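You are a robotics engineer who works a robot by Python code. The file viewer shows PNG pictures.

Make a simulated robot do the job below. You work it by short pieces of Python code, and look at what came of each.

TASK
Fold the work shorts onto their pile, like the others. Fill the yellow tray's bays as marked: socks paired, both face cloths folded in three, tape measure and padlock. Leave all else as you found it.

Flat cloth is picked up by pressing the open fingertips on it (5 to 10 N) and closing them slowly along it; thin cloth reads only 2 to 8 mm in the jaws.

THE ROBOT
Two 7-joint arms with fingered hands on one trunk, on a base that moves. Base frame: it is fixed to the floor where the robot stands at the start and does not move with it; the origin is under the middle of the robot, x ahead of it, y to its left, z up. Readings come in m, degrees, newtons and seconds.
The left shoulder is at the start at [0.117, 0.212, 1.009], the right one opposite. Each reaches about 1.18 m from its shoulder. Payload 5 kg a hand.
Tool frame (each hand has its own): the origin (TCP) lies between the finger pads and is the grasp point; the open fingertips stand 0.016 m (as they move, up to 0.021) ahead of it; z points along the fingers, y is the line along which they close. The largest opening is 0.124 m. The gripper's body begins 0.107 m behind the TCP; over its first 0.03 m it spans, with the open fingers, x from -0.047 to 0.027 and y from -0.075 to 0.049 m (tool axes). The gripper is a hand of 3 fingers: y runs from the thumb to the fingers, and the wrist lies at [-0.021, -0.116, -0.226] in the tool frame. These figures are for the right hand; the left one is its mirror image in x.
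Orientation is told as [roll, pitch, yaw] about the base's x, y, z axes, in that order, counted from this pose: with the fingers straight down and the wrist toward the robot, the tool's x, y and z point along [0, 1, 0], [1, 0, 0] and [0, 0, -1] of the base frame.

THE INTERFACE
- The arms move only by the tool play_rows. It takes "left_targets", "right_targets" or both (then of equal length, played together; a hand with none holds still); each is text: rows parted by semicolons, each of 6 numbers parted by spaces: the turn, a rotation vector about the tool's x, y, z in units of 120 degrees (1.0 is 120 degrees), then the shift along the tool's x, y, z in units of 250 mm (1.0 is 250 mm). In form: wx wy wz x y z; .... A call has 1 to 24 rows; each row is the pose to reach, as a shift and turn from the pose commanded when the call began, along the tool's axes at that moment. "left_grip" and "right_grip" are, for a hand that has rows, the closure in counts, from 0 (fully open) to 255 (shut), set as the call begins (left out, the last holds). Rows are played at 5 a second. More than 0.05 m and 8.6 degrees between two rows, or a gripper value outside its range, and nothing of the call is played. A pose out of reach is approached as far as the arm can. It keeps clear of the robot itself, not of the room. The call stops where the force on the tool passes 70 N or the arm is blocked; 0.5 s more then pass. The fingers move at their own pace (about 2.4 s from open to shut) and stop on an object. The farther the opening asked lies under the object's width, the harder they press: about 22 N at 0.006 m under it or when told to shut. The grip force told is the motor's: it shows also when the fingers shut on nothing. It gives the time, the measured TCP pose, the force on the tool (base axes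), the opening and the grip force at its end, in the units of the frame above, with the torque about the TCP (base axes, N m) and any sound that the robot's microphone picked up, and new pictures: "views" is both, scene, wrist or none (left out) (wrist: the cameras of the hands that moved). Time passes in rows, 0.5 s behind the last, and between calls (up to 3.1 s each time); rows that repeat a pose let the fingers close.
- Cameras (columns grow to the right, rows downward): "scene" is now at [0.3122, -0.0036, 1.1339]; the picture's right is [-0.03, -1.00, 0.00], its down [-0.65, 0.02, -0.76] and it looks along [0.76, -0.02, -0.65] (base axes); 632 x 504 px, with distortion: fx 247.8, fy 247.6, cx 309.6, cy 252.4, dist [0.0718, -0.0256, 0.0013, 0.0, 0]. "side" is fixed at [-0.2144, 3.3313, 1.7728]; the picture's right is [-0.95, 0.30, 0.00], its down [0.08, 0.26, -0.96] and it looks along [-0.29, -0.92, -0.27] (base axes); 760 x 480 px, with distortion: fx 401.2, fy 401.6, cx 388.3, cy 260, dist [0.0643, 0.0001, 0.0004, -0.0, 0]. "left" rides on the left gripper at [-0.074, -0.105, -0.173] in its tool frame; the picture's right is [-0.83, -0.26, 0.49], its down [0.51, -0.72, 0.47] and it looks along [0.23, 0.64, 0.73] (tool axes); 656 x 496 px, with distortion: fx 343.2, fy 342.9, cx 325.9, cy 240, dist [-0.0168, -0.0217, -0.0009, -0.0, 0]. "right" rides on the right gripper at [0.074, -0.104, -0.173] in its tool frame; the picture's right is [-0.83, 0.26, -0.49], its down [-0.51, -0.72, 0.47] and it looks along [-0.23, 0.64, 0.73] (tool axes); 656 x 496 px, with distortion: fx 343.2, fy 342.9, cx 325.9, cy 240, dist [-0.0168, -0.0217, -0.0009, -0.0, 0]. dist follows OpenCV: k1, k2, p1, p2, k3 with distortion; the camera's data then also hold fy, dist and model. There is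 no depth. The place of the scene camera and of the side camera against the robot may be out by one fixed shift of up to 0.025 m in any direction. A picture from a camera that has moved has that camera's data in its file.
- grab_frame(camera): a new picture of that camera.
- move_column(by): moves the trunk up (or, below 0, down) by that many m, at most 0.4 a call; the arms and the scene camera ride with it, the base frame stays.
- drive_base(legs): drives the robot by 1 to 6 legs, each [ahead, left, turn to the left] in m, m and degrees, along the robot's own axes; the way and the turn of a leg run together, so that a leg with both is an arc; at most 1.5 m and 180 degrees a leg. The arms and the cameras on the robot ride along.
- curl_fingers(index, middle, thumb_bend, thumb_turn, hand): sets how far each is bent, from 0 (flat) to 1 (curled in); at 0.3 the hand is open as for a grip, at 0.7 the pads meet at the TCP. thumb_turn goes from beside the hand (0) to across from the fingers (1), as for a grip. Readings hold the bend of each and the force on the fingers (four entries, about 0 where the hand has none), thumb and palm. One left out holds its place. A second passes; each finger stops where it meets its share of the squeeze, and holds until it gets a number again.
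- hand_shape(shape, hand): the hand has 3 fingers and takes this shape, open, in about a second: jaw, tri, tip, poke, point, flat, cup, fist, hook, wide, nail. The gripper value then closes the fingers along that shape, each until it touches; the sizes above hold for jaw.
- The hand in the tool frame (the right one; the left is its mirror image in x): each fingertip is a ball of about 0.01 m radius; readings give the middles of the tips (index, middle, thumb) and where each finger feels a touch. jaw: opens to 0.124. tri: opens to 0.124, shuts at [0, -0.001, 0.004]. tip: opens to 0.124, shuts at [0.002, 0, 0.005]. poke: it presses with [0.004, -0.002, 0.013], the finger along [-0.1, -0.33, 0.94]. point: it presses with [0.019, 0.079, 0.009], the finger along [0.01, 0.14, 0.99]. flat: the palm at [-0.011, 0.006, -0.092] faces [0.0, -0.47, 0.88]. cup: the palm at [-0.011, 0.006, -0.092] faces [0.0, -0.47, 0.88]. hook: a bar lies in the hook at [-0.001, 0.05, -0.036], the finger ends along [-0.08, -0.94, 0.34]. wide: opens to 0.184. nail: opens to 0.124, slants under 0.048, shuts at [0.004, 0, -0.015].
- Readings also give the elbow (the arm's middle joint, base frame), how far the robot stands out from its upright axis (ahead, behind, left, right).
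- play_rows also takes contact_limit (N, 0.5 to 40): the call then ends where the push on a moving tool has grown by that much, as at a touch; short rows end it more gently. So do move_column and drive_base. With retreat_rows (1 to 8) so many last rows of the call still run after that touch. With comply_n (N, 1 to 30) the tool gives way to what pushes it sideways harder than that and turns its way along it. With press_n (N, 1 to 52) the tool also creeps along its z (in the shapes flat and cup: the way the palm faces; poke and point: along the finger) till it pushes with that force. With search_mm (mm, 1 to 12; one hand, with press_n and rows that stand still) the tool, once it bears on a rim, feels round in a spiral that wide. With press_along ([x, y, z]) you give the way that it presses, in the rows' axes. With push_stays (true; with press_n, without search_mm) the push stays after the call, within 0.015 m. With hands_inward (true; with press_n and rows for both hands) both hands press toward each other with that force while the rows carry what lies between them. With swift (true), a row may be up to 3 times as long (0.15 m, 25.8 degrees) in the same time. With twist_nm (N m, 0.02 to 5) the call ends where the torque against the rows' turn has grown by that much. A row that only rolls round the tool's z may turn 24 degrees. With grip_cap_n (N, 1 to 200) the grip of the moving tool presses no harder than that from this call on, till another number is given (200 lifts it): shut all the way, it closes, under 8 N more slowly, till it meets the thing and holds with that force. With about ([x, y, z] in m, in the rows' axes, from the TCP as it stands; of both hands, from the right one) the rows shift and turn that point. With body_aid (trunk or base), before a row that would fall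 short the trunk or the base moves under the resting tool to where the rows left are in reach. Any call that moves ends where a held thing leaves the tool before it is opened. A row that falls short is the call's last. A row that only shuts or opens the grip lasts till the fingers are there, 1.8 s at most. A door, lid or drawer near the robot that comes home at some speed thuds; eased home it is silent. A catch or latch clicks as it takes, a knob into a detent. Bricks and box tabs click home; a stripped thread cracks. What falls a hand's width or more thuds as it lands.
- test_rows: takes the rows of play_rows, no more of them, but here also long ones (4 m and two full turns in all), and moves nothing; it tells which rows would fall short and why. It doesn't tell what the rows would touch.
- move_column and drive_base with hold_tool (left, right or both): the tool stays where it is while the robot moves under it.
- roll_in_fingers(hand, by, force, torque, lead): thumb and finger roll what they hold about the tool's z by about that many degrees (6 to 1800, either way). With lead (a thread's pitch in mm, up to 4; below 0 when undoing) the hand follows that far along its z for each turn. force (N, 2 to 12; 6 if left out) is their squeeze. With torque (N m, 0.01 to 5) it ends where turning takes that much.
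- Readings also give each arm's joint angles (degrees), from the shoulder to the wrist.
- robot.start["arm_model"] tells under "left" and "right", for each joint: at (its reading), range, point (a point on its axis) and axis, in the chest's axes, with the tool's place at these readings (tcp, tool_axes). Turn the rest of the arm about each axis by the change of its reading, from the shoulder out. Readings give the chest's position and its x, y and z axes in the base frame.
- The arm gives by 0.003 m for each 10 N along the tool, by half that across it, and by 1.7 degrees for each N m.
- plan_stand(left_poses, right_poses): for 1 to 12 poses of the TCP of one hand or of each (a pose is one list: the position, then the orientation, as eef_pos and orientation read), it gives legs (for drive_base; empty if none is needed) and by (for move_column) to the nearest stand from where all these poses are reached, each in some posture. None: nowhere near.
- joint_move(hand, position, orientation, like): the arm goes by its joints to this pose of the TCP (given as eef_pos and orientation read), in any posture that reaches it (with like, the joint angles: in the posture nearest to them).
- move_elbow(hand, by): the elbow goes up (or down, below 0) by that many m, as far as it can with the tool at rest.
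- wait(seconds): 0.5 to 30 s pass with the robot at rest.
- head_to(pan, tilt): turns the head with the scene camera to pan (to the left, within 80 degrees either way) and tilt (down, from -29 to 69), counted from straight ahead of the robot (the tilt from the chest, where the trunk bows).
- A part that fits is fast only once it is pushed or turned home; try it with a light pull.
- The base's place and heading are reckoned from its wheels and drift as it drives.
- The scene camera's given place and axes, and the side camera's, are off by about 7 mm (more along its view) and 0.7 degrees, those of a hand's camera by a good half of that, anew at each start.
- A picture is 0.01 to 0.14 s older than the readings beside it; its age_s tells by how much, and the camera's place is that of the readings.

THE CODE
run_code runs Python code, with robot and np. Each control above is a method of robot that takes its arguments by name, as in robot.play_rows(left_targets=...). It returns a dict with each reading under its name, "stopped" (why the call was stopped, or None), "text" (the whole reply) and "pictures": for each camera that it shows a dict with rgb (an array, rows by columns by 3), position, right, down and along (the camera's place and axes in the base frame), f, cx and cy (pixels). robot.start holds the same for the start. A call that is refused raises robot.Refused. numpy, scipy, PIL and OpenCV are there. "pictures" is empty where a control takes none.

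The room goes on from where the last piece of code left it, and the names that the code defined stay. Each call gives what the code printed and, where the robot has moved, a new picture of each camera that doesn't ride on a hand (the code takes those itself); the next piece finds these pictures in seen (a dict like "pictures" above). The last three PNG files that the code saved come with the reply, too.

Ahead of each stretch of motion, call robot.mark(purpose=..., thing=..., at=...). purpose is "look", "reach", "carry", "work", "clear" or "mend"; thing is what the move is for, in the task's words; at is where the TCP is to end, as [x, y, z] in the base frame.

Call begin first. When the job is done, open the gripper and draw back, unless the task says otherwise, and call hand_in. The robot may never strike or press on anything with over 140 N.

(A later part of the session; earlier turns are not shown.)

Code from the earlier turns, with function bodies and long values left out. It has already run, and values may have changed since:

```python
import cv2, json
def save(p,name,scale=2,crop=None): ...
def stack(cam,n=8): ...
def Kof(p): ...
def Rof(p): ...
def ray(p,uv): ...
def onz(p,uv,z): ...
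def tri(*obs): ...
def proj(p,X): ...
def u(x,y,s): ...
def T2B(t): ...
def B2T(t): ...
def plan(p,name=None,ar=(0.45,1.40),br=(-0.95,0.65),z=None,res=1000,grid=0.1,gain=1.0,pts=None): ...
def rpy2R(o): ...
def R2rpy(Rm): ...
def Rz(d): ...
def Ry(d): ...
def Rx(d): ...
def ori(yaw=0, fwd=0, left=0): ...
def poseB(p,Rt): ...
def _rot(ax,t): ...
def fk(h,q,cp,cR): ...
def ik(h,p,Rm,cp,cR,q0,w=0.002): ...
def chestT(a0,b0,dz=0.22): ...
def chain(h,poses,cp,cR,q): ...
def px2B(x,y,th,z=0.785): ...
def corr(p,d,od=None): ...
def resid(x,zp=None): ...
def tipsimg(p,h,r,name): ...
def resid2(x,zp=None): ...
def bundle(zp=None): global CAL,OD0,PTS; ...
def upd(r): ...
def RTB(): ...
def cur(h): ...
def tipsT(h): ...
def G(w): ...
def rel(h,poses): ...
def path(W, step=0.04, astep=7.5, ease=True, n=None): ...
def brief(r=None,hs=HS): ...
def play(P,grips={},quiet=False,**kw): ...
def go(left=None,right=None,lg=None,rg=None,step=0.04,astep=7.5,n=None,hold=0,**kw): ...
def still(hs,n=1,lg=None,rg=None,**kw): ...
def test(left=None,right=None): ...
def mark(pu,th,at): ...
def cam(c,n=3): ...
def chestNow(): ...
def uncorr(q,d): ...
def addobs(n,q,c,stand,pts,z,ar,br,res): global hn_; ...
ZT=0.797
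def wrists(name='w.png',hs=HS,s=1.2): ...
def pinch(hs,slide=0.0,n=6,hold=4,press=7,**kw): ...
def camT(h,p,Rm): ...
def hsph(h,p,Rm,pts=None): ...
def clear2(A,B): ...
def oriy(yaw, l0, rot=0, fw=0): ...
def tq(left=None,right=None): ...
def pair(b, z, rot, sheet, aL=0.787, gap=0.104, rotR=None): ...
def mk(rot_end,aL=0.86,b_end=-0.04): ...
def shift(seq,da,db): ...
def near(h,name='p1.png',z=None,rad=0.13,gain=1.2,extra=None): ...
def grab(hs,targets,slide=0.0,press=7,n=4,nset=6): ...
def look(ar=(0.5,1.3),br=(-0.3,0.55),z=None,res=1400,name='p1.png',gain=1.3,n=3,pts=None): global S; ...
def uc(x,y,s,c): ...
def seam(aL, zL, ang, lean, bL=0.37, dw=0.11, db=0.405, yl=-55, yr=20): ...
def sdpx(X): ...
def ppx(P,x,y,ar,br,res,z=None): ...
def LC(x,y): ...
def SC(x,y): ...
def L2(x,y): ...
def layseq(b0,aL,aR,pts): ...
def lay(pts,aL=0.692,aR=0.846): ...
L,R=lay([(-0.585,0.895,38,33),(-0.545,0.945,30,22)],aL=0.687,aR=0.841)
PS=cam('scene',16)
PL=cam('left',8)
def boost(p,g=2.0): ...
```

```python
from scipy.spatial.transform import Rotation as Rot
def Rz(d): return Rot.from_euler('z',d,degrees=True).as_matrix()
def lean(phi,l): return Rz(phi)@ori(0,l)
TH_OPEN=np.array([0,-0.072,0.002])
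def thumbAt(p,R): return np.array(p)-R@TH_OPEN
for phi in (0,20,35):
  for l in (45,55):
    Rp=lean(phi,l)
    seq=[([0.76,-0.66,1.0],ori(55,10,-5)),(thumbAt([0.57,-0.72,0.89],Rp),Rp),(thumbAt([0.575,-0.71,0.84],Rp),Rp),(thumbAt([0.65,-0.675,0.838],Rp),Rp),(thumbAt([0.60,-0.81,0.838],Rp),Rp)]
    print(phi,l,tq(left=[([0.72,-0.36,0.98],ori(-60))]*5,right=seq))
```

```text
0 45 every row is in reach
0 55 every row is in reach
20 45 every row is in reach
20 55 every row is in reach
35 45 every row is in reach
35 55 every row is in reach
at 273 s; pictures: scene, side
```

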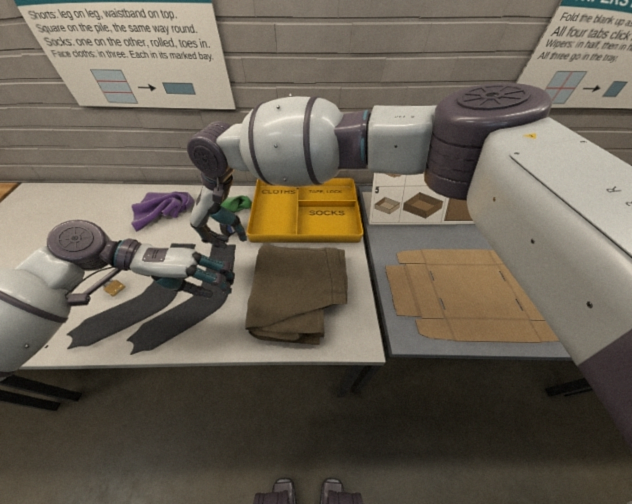

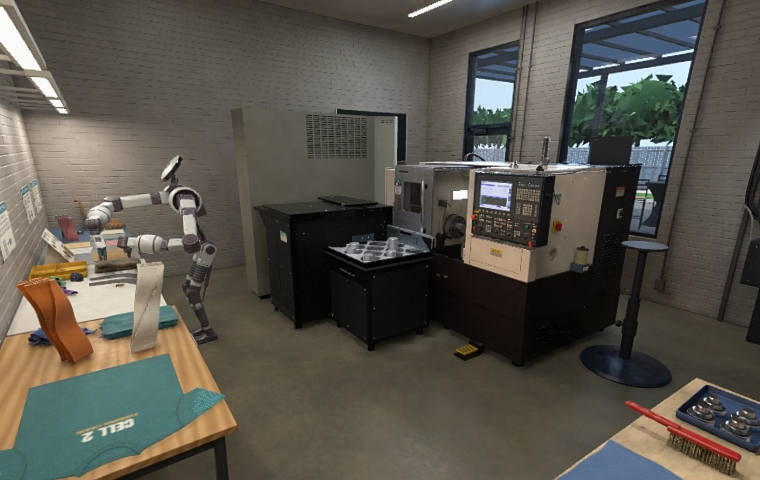

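```python
Rp=lean(20,52)
mark('mend','work shorts',thumbAt([0.565,-0.725,0.86],Rp))
L=[([0.71,-0.42,0.985],ori(-75,0,-12)),([0.73,-0.33,0.98],ori(-55))]
R=[([0.76,-0.66,0.99],ori(58,18,-3)),(thumbAt([0.565,-0.725,0.86],Rp),Rp)]
r=go(left=L,right=R,rg=0,step=0.035,astep=7)
PR=cam('right',8); save(boost(PR,1.6),'a.png',2.2); print(tipsT('right'))
```

```text
L [ 0.7295 -0.3299  0.9809] z [-0.  0. -1.] y [ 0.57 -0.82 -0.01] w 0.0405 gf 0.0 F [ 0.5 -0.1  0.2] ff [0.1, 0.0, 0.0, 0.0, 0.0, 0.0] q [ 14  81  -8 114  99 -53 -38] elb [ 0.27 -0.06  1.26]
R [ 0.6039 -0.7091  0.9189] z [ 0.74  0.26 -0.62] y [0.58 0.21 0.79] w 0.1173 gf 0.1 F [0.7 0.3 0.3] ff [0.0, 0.1, 0.0, 0.0, 0.0, 0.0] q [  50   41 -104  134  -65  -80   92] elb [ 0.44 -1.25  1.02]
  > left joints allow a turn about the tool's z of: [160.0, -20.0]
  > right joints allow a turn about the tool's z of: [130.0, -280.0]
[[ 0.6444 -0.6859  0.972 ]
 [ 0.6543 -0.7082  0.9715]
 [ 0.5637 -0.7241  0.8601]]
at 277 s; pictures: scene, side, a.png
```

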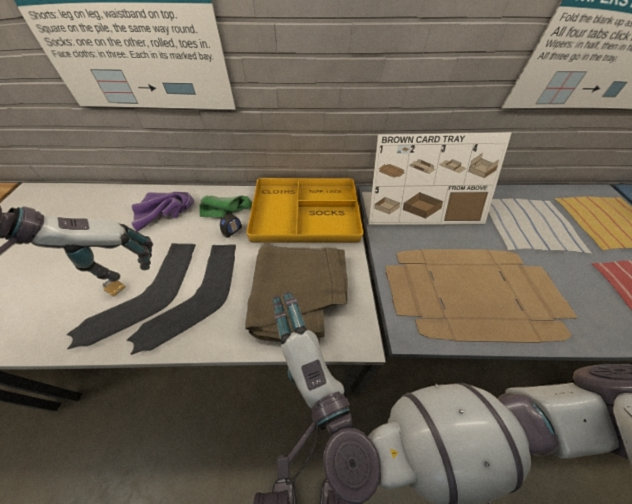

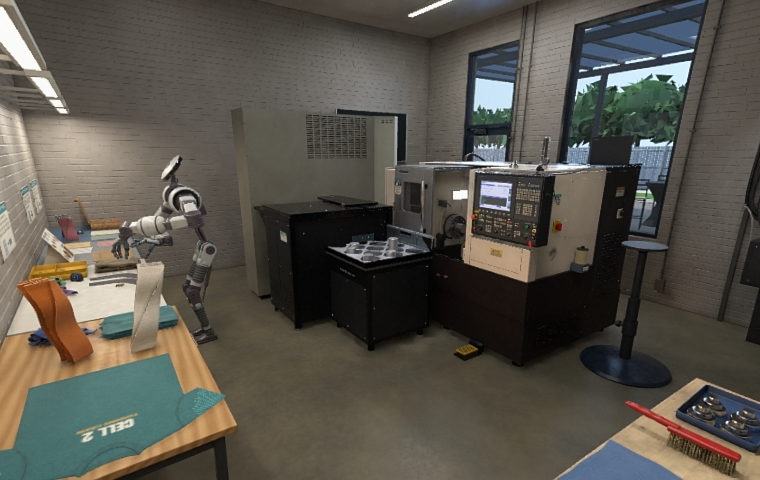

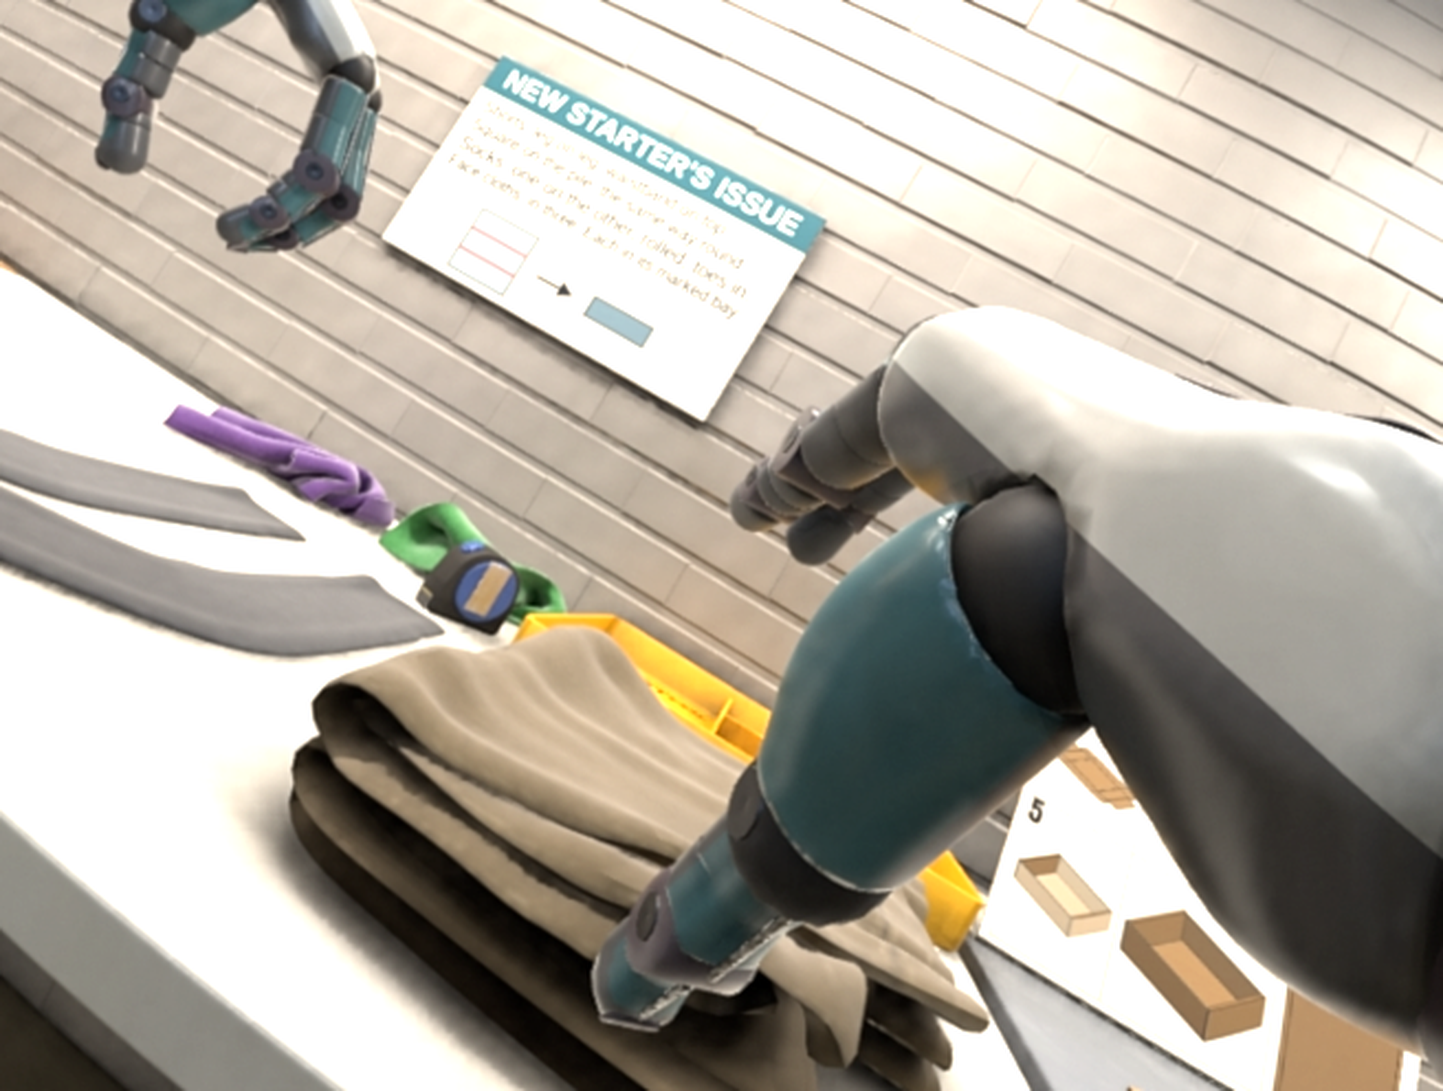

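```python
def front(p,name,a,br,zr,res=5000,gain=1.8,grid=0.02,pts=None):
    # rectify onto the upright plane a=const, seen from the robot
    W=int((br[1]-br[0])*res);H=int((zr[1]-zr[0])*res)
    bb,zz=np.meshgrid(br[1]-np.arange(W)/res,zr[1]-np.arange(H)/res)
    X=np.stack([np.full_like(bb,a),bb,zz],-1).reshape(-1,3)
    c,s=np.cos(np.radians(17.5)),np.sin(np.radians(17.5))
    XB=np.array([T2B(x) for x in np.eye(3)]) 
    XB=X@XB
    uv=proj(p,XB).reshape(H,W,2).astype(np.float32)
    im=cv2.remap(np.ascontiguousarray(p['rgb']),uv[...,0],uv[...,1],cv2.INTER_CUBIC)
    im=np.clip(im.astype(float)*gain,0,255).astype(np.uint8).copy()
    for b in np.arange(np.ceil(br[0]/grid)*grid,br[1],grid):
        x=int((br[1]-b)*res); cv2.line(im,(x,0),(x,12),(255,0,0),1); cv2.putText(im,'%.2f'%b,(x+2,24),0,0.45,(255,0,0),1)
    for z in np.arange(np.ceil(zr[0]/0.01)*0.01,zr[1],0.01):
        y=int((zr[1]-z)*res); cv2.line(im,(0,y),(12,y),(255,0,0),1); cv2.putText(im,'%.2f'%z,(14,y+4),0,0.45,(255,0,0),1)
    from PIL import Image
    Image.fromarray(im).save(name)
print(T2B([0,0,0]),np.round(B2T(np.array(PR['position'])),3))
front(PR,'a.png',0.615,(-0.84,-0.56),(0.78,0.91),gain=2.3)
```

```text
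[0. 0. 0.] [ 0.387 -0.707  0.942]
at 277 s; pictures: a.png
```

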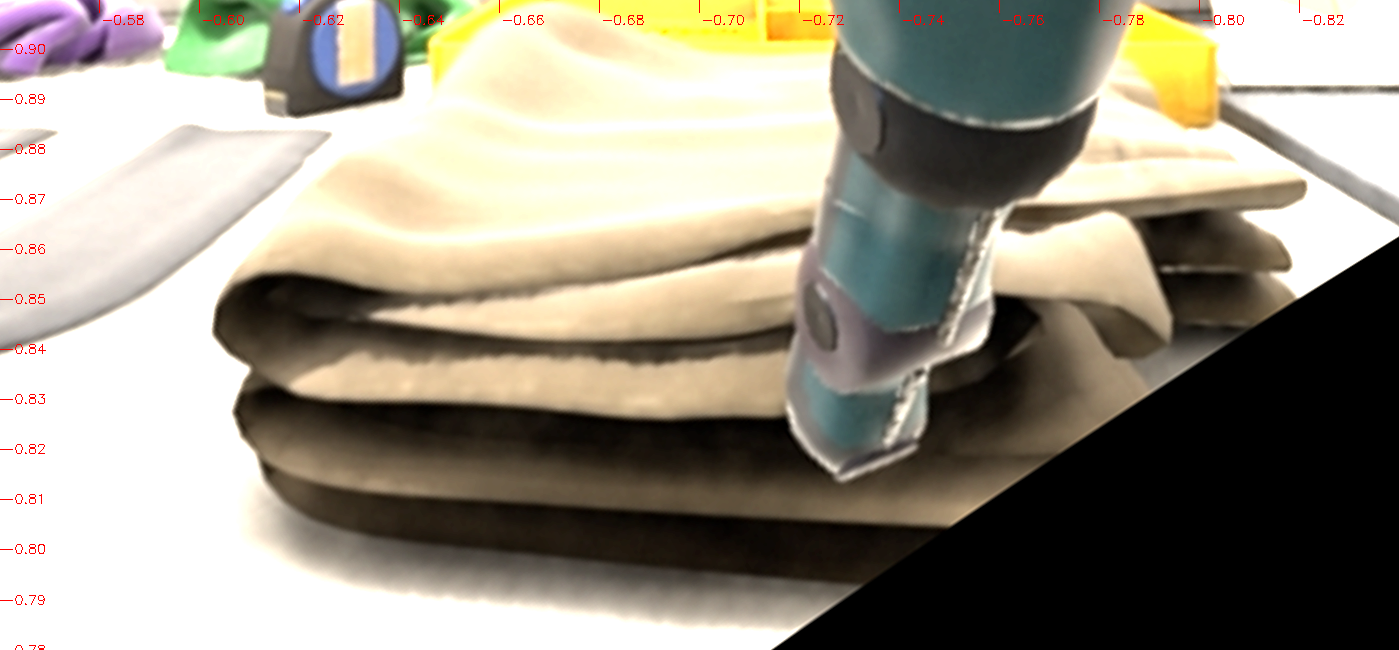

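```python
mark('look','work shorts',thumbAt([0.57,-0.795,0.85],Rp))
r=go(right=[(thumbAt([0.57,-0.795,0.85],Rp),Rp)],step=0.025)
PR2=cam('right',10)
front(PR2,'a.png',0.615,(-0.86,-0.60),(0.78,0.90),gain=2.3)
PS=cam('scene',10); save(boost(PS),'b.png',12,crop=(240,300,340,355))
```

```text
R [ 0.61   -0.7808  0.9076] z [ 0.74  0.27 -0.62] y [0.58 0.21 0.78] w 0.1173 gf 0.2 F [0.2 0.7 0.2] ff [0.0, 0.1, 0.1, 0.0, 0.0, 0.0] q [  51   52 -106  136  -68  -76  100] elb [ 0.41 -1.31  1.07]
  > right joints allow a turn about the tool's z of: [150.0, -270.0]
at 281 s; pictures: scene, side, a.png, b.png
```

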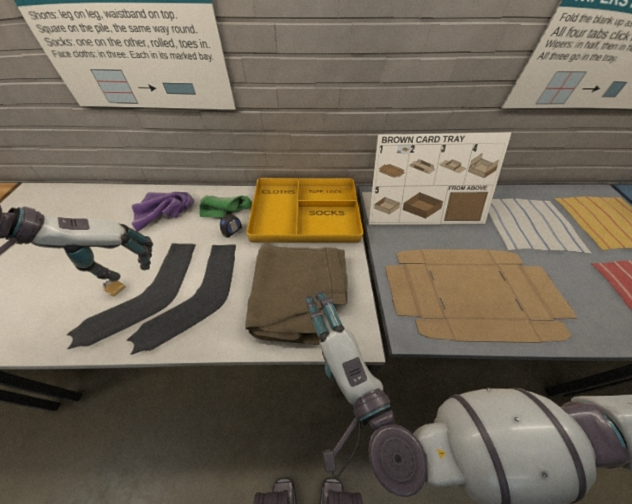

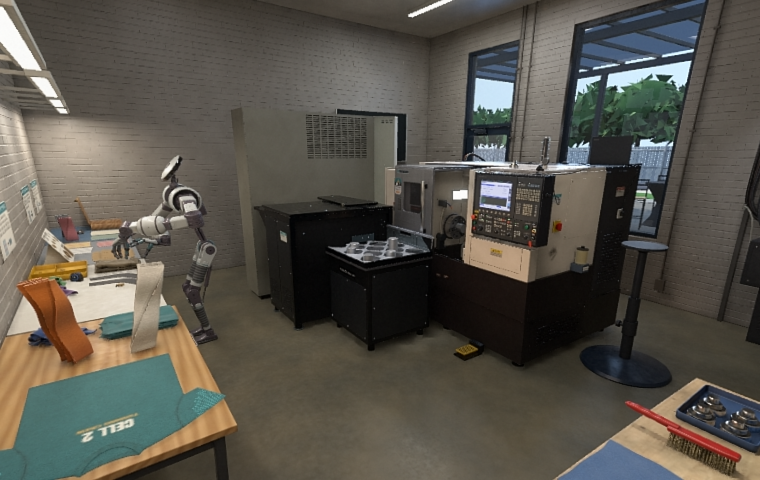

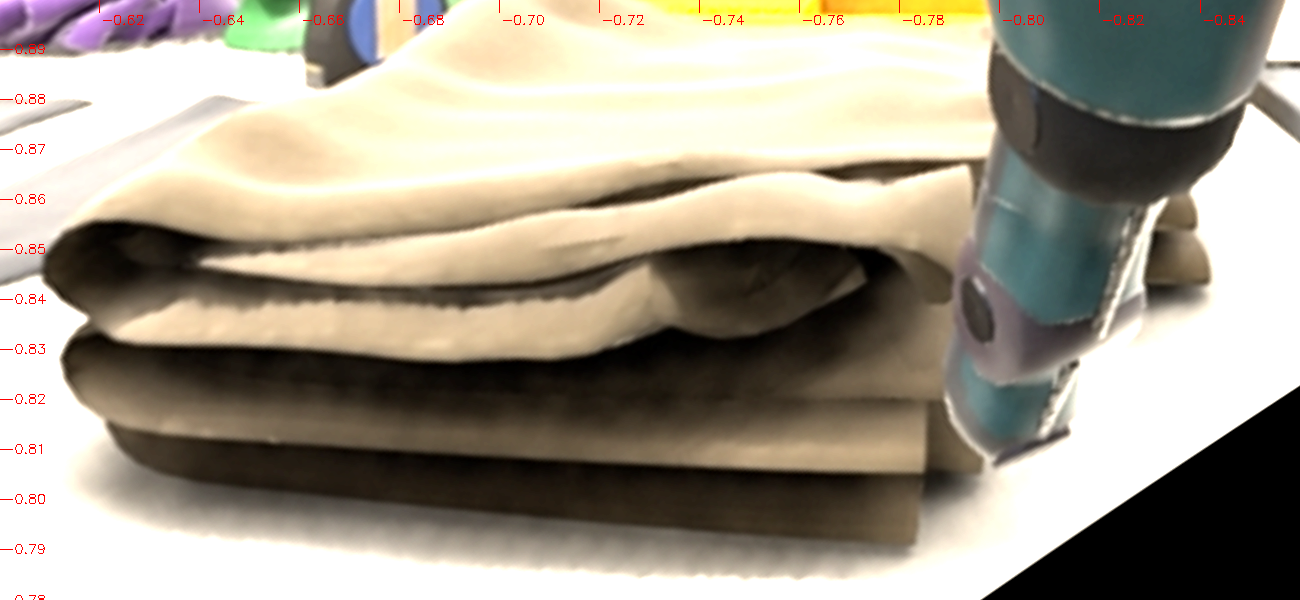

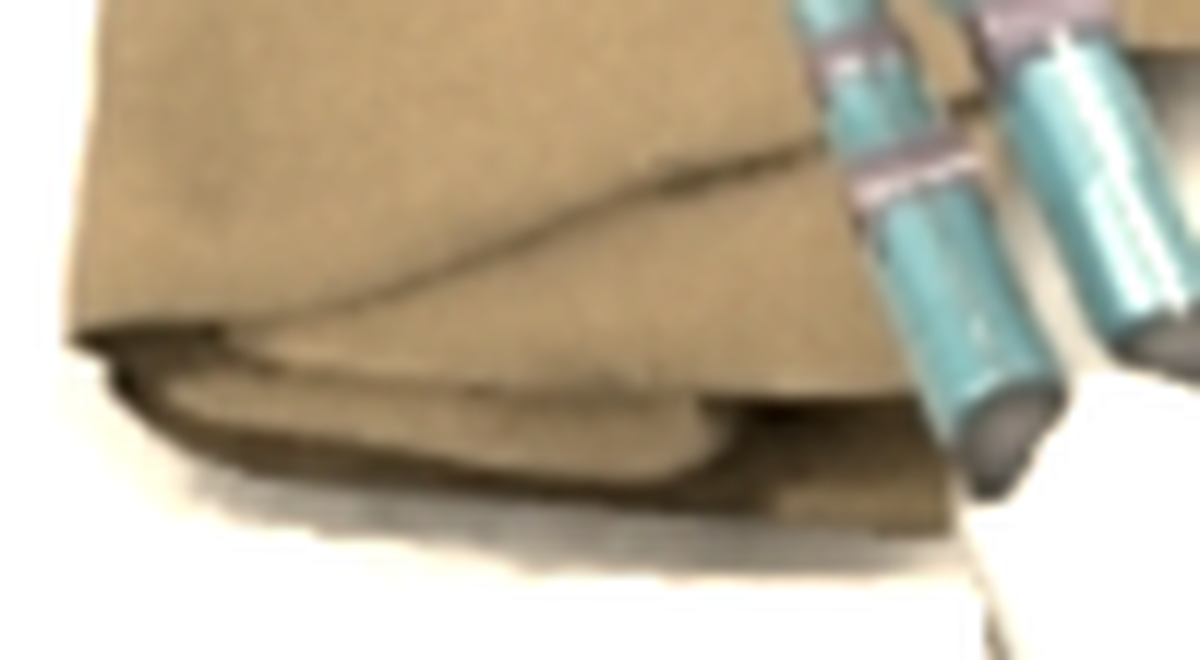

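```python
print(np.round(B2T(np.array(PR2['position'])),3))
for phi in (10,20,30):
  for l in (60,66,72):
    R2p=lean(phi,l)
    P_=[[0.59,-0.77,0.837],[0.632,-0.762,0.837],[0.645,-0.755,0.868],[0.668,-0.70,0.866],[0.668,-0.695,0.84],[0.60,-0.81,0.837]]
    print(phi,l,tq(right=[(thumbAt(p,R2p),R2p) for p in P_]))
save(boost(PR2,3.0),'a.png',9,crop=(150,340,300,460))
```

```text
[ 0.394 -0.78   0.932]
10 60 every row is in reach
10 66 every row is in reach
10 72 every row is in reach
20 60 every row is in reach
20 66 every row is in reach
20 72 every row is in reach
30 60 every row is in reach
30 66 every row is in reach
30 72 every row is in reach
at 284 s; pictures: scene, side, a.png
```

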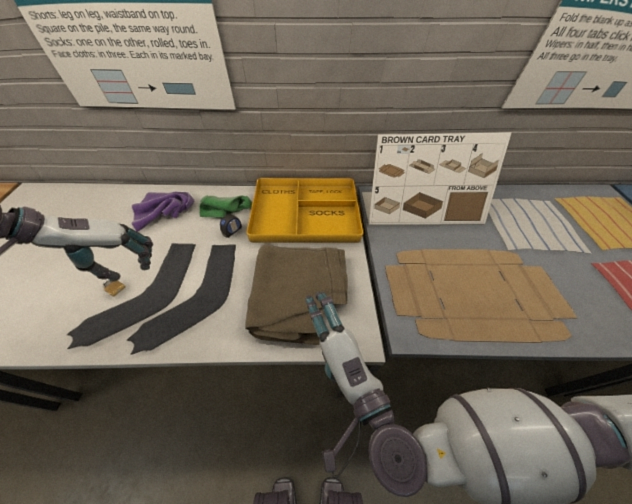

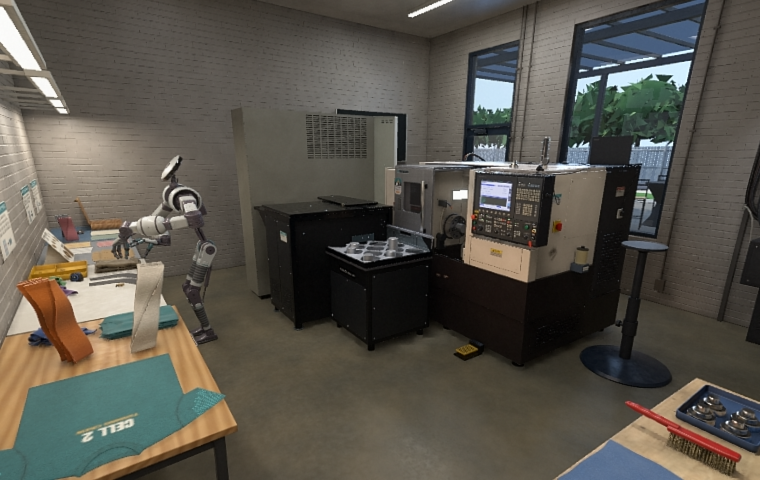

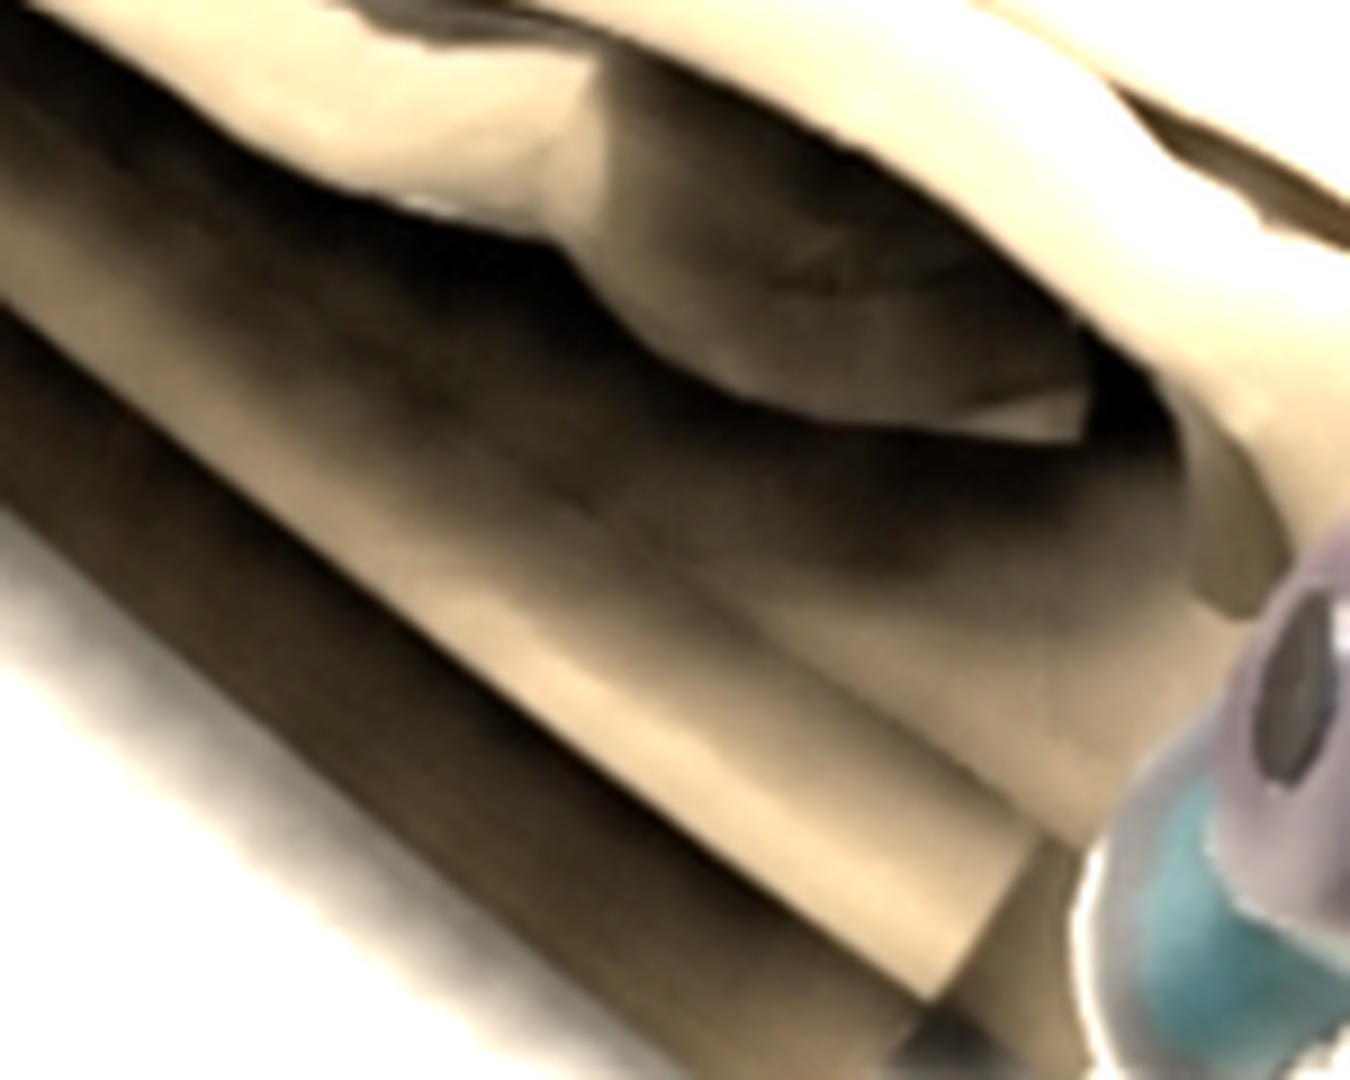

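```python
R2p=lean(20,68)
mark('mend','work shorts',thumbAt([0.648,-0.752,0.868],R2p))
r=go(right=[(thumbAt([0.592,-0.775,0.837],R2p),R2p)],step=0.015,astep=5,quiet=True)
r=go(right=[(thumbAt(p,R2p),R2p) for p in [[0.634,-0.764,0.837],[0.648,-0.756,0.868]]],step=0.008,contact_limit=8)
print(tipsT('right'))
PR3=cam('right',10)
front(PR3,'a.png',0.625,(-0.84,-0.60),(0.79,0.92),gain=2.3)
PS=cam('scene',10); save(boost(PS),'b.png',9,crop=(230,270,360,365))
```

```text
R [ 0.6736 -0.7464  0.9344] z [ 0.87  0.32 -0.37] y [0.35 0.13 0.93] w 0.119 gf 0.0 F [-0.3  0.1 -0.2] ff [0.1, 0.0, 0.1, 0.0, 0.1, 0.1] q [  53   45 -103  126  -80  -77  108] elb [ 0.45 -1.28  1.04]
  > right joints allow a turn about the tool's z of: [160.0, -260.0]
[[ 0.6984 -0.7286  0.9982]
 [ 0.7085 -0.7509  0.9982]
 [ 0.6502 -0.7547  0.8667]]
at 289 s; pictures: scene, side, a.png, b.png
```

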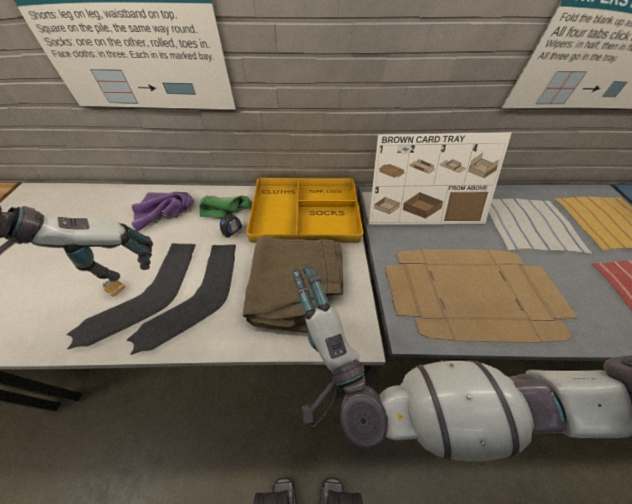

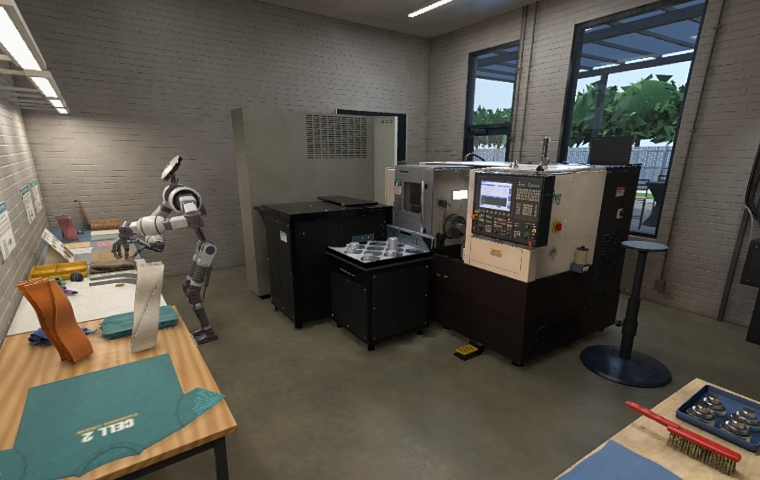

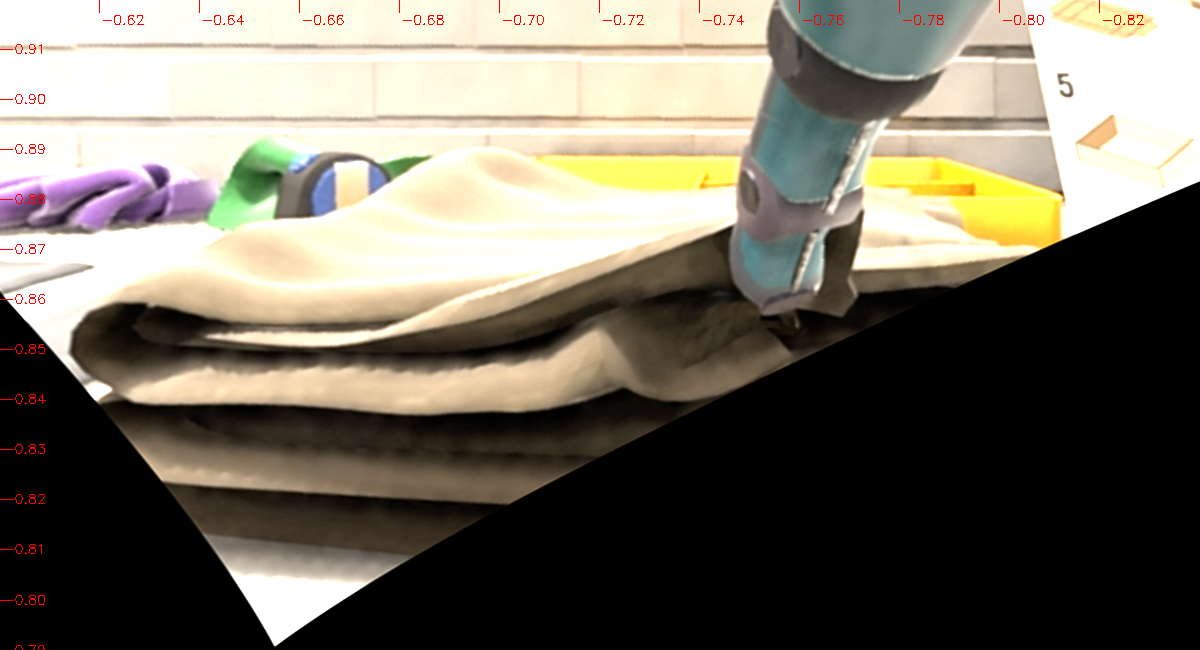

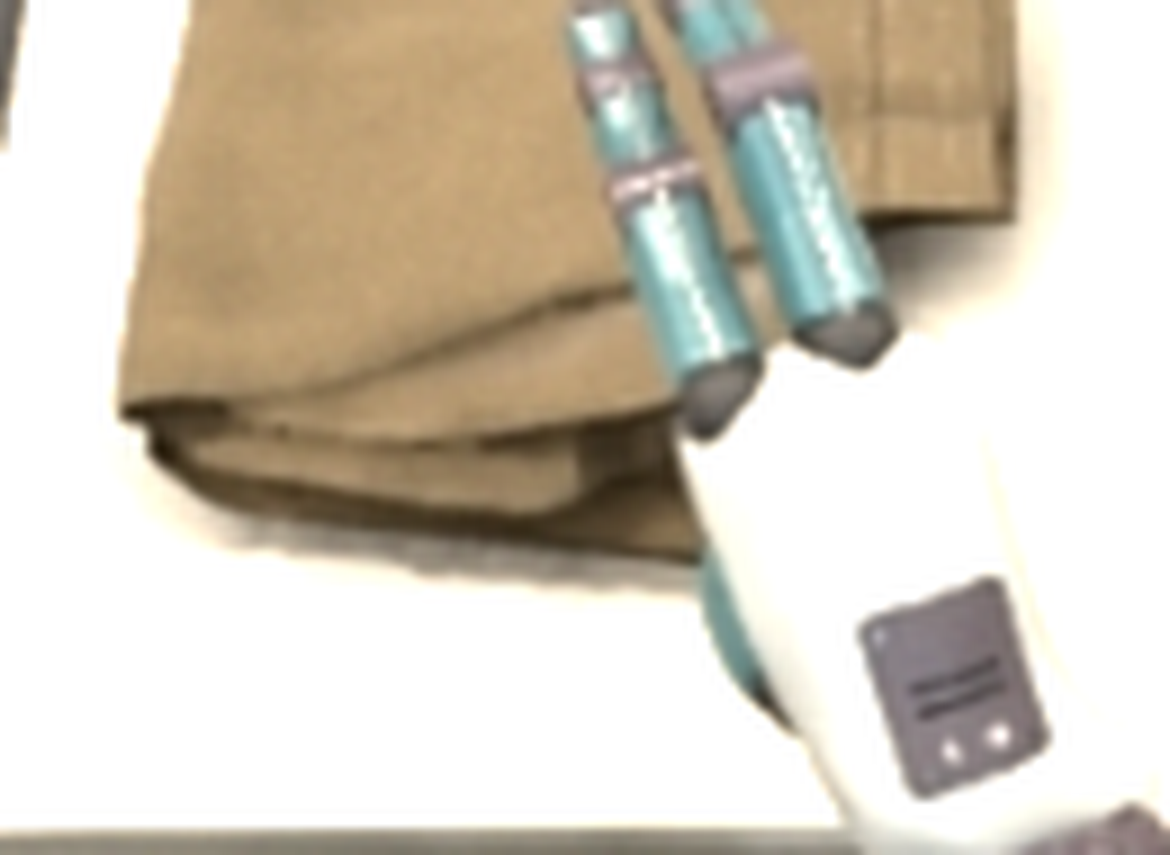

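```python
plan(PS,'c.png',ar=(0.55,1.05),br=(-0.98,-0.48),z=ZT+0.025,res=1800,grid=0.05,gain=1.5)
PL=cam('left',6); save(boost(PL,1.3),'a.png',1.8)
save(boost(PR3,2.0),'b.png',4,crop=(60,250,400,496))
```

```text
at 289 s; pictures: c.png, a.png, b.png
```

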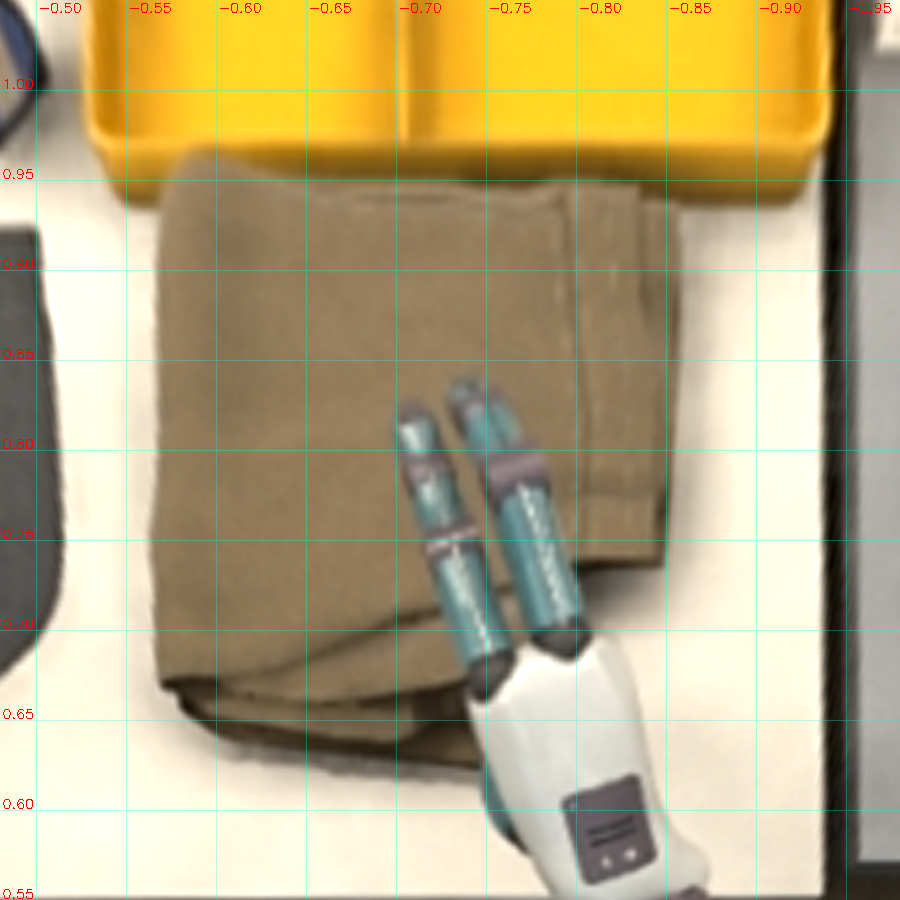

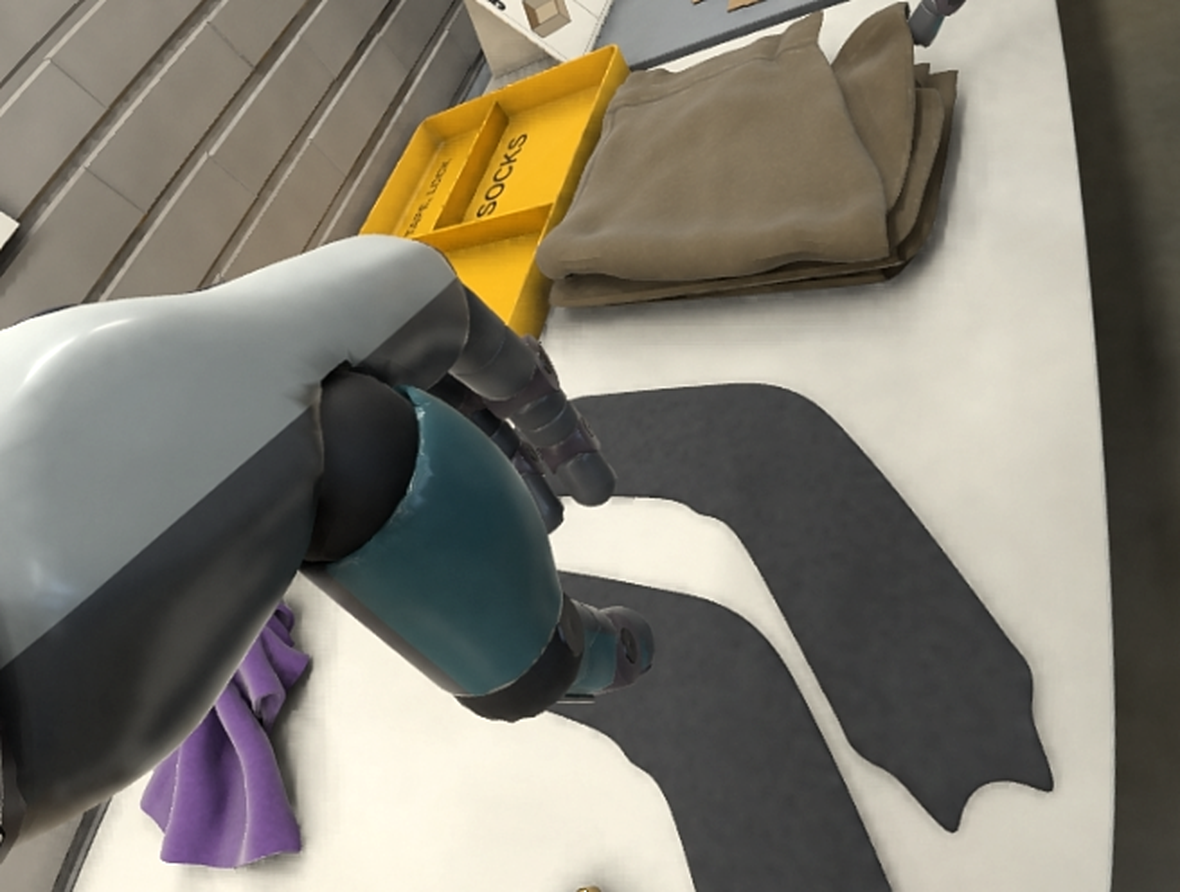

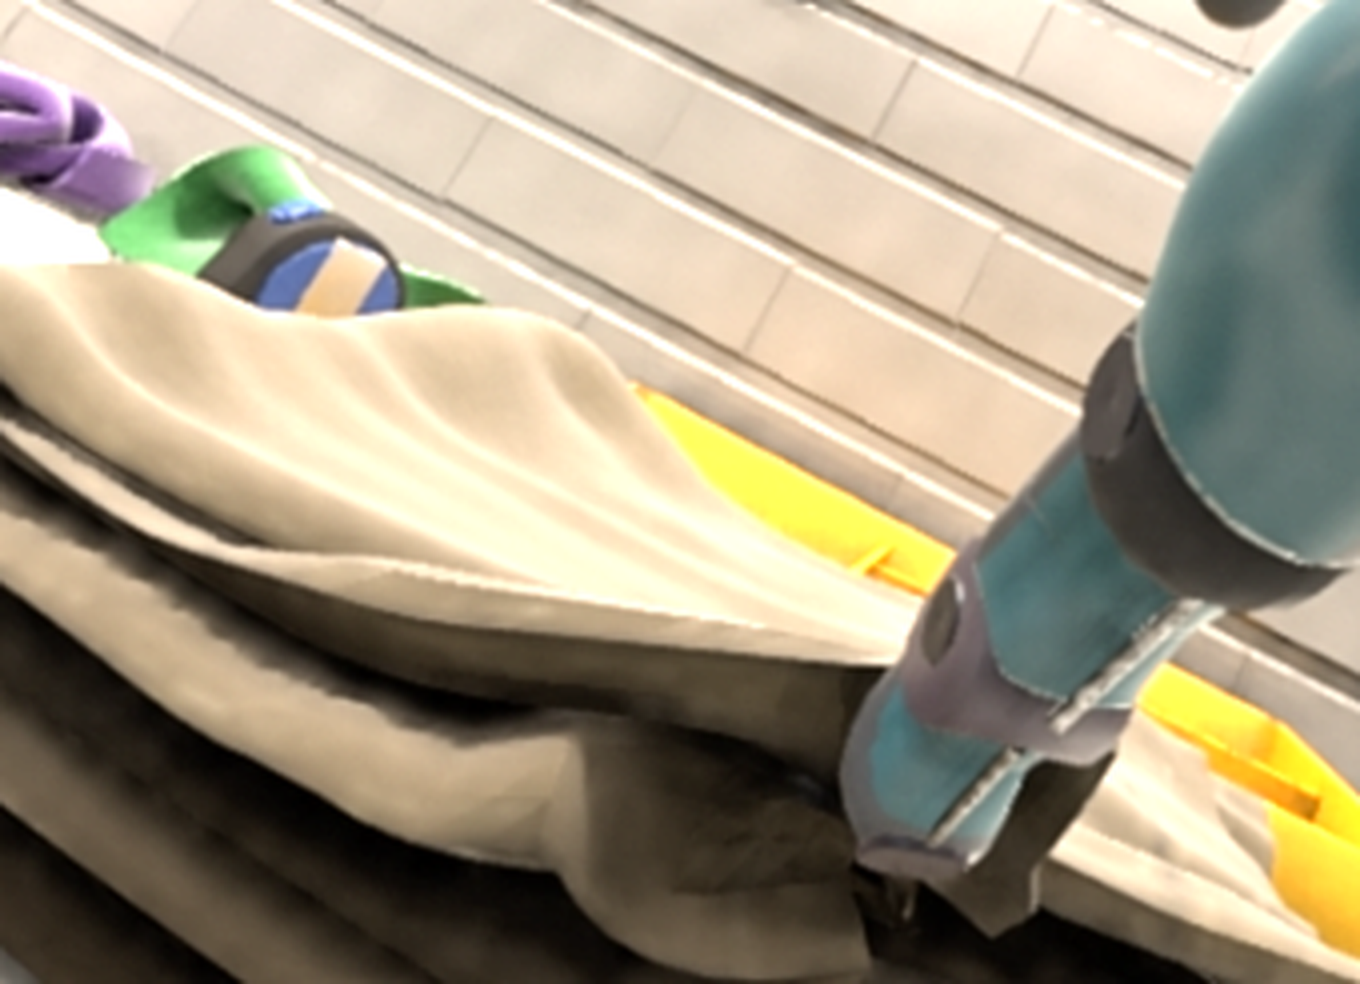

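```python
down=[float(x) for x in R2p.T@np.array([0,0,-1.0])]
mark('mend','work shorts',thumbAt([0.645,-0.752,0.843],R2p))
r=go(right=[(thumbAt(p,R2p),R2p) for p in [[0.658,-0.743,0.856],[0.663,-0.738,0.847]]],step=0.006)
r=still(['right'],n=6,press_n=4,press_along=down)
print(tipsT('right')[2])
PR4=cam('right',6)
z=tipsT('right')[2][2]
r=go(right=[(thumbAt([0.645,-0.752,z],R2p),R2p)],step=0.004,press_n=4,press_along=down)
print(tipsT('right')[2])
PR5=cam('right',8)
save(boost(PR4,2.2),'a.png',3,crop=(60,250,400,496))
save(boost(PR5,2.2),'b.png',3,crop=(60,250,400,496))
PS=cam('scene',10)
plan(PS,'c.png',ar=(0.55,1.05),br=(-0.98,-0.48),z=ZT+0.025,res=1800,grid=0.05,gain=1.5)
```

```text
R [ 0.6867 -0.7295  0.9149] z [ 0.87  0.32 -0.37] y [0.35 0.13 0.93] w 0.119 gf 0.0 F [-0.3  0.2  0.5] ff [0.0, 0.0, 0.0, 0.0, 0.1, 0.0] q [  53   42 -102  122  -80  -77  109] elb [ 0.45 -1.26  1.03]
  > right joints allow a turn about the tool's z of: [150.0, -260.0]
R [ 0.686  -0.7299  0.911 ] z [ 0.87  0.32 -0.38] y [0.35 0.13 0.93] w 0.1163 gf 0.0 F [-1.3  0.1  3.3] ff [0.1, 0.0, 0.1, 0.0, 0.1, 0.0] q [  52   42 -102  121  -80  -77  109] elb [ 0.45 -1.26  1.03]
  > left_mean force: [0.66, 0.14, 0.14]
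  > right_mean force: [-0.92, -0.33, 1.75]
  > right joints allow a turn about the tool's z of: [150.0, -260.0]
[ 0.6625 -0.7378  0.845 ]
R [ 0.6705 -0.7428  0.9099] z [ 0.88  0.32 -0.36] y [0.35 0.11 0.93] w 0.119 gf 0.1 F [3.2 1.9 7.4] ff [0.0, 0.1, 0.1, 0.1, 0.1, 0.0] q [  51   44 -102  122  -83  -78  110] elb [ 0.44 -1.27  1.03]
  > right joints allow a turn about the tool's z of: [150.0, -260.0]
[ 0.6492 -0.7492  0.8445]
at 295 s; pictures: scene, side, a.png, b.png, c.png
```

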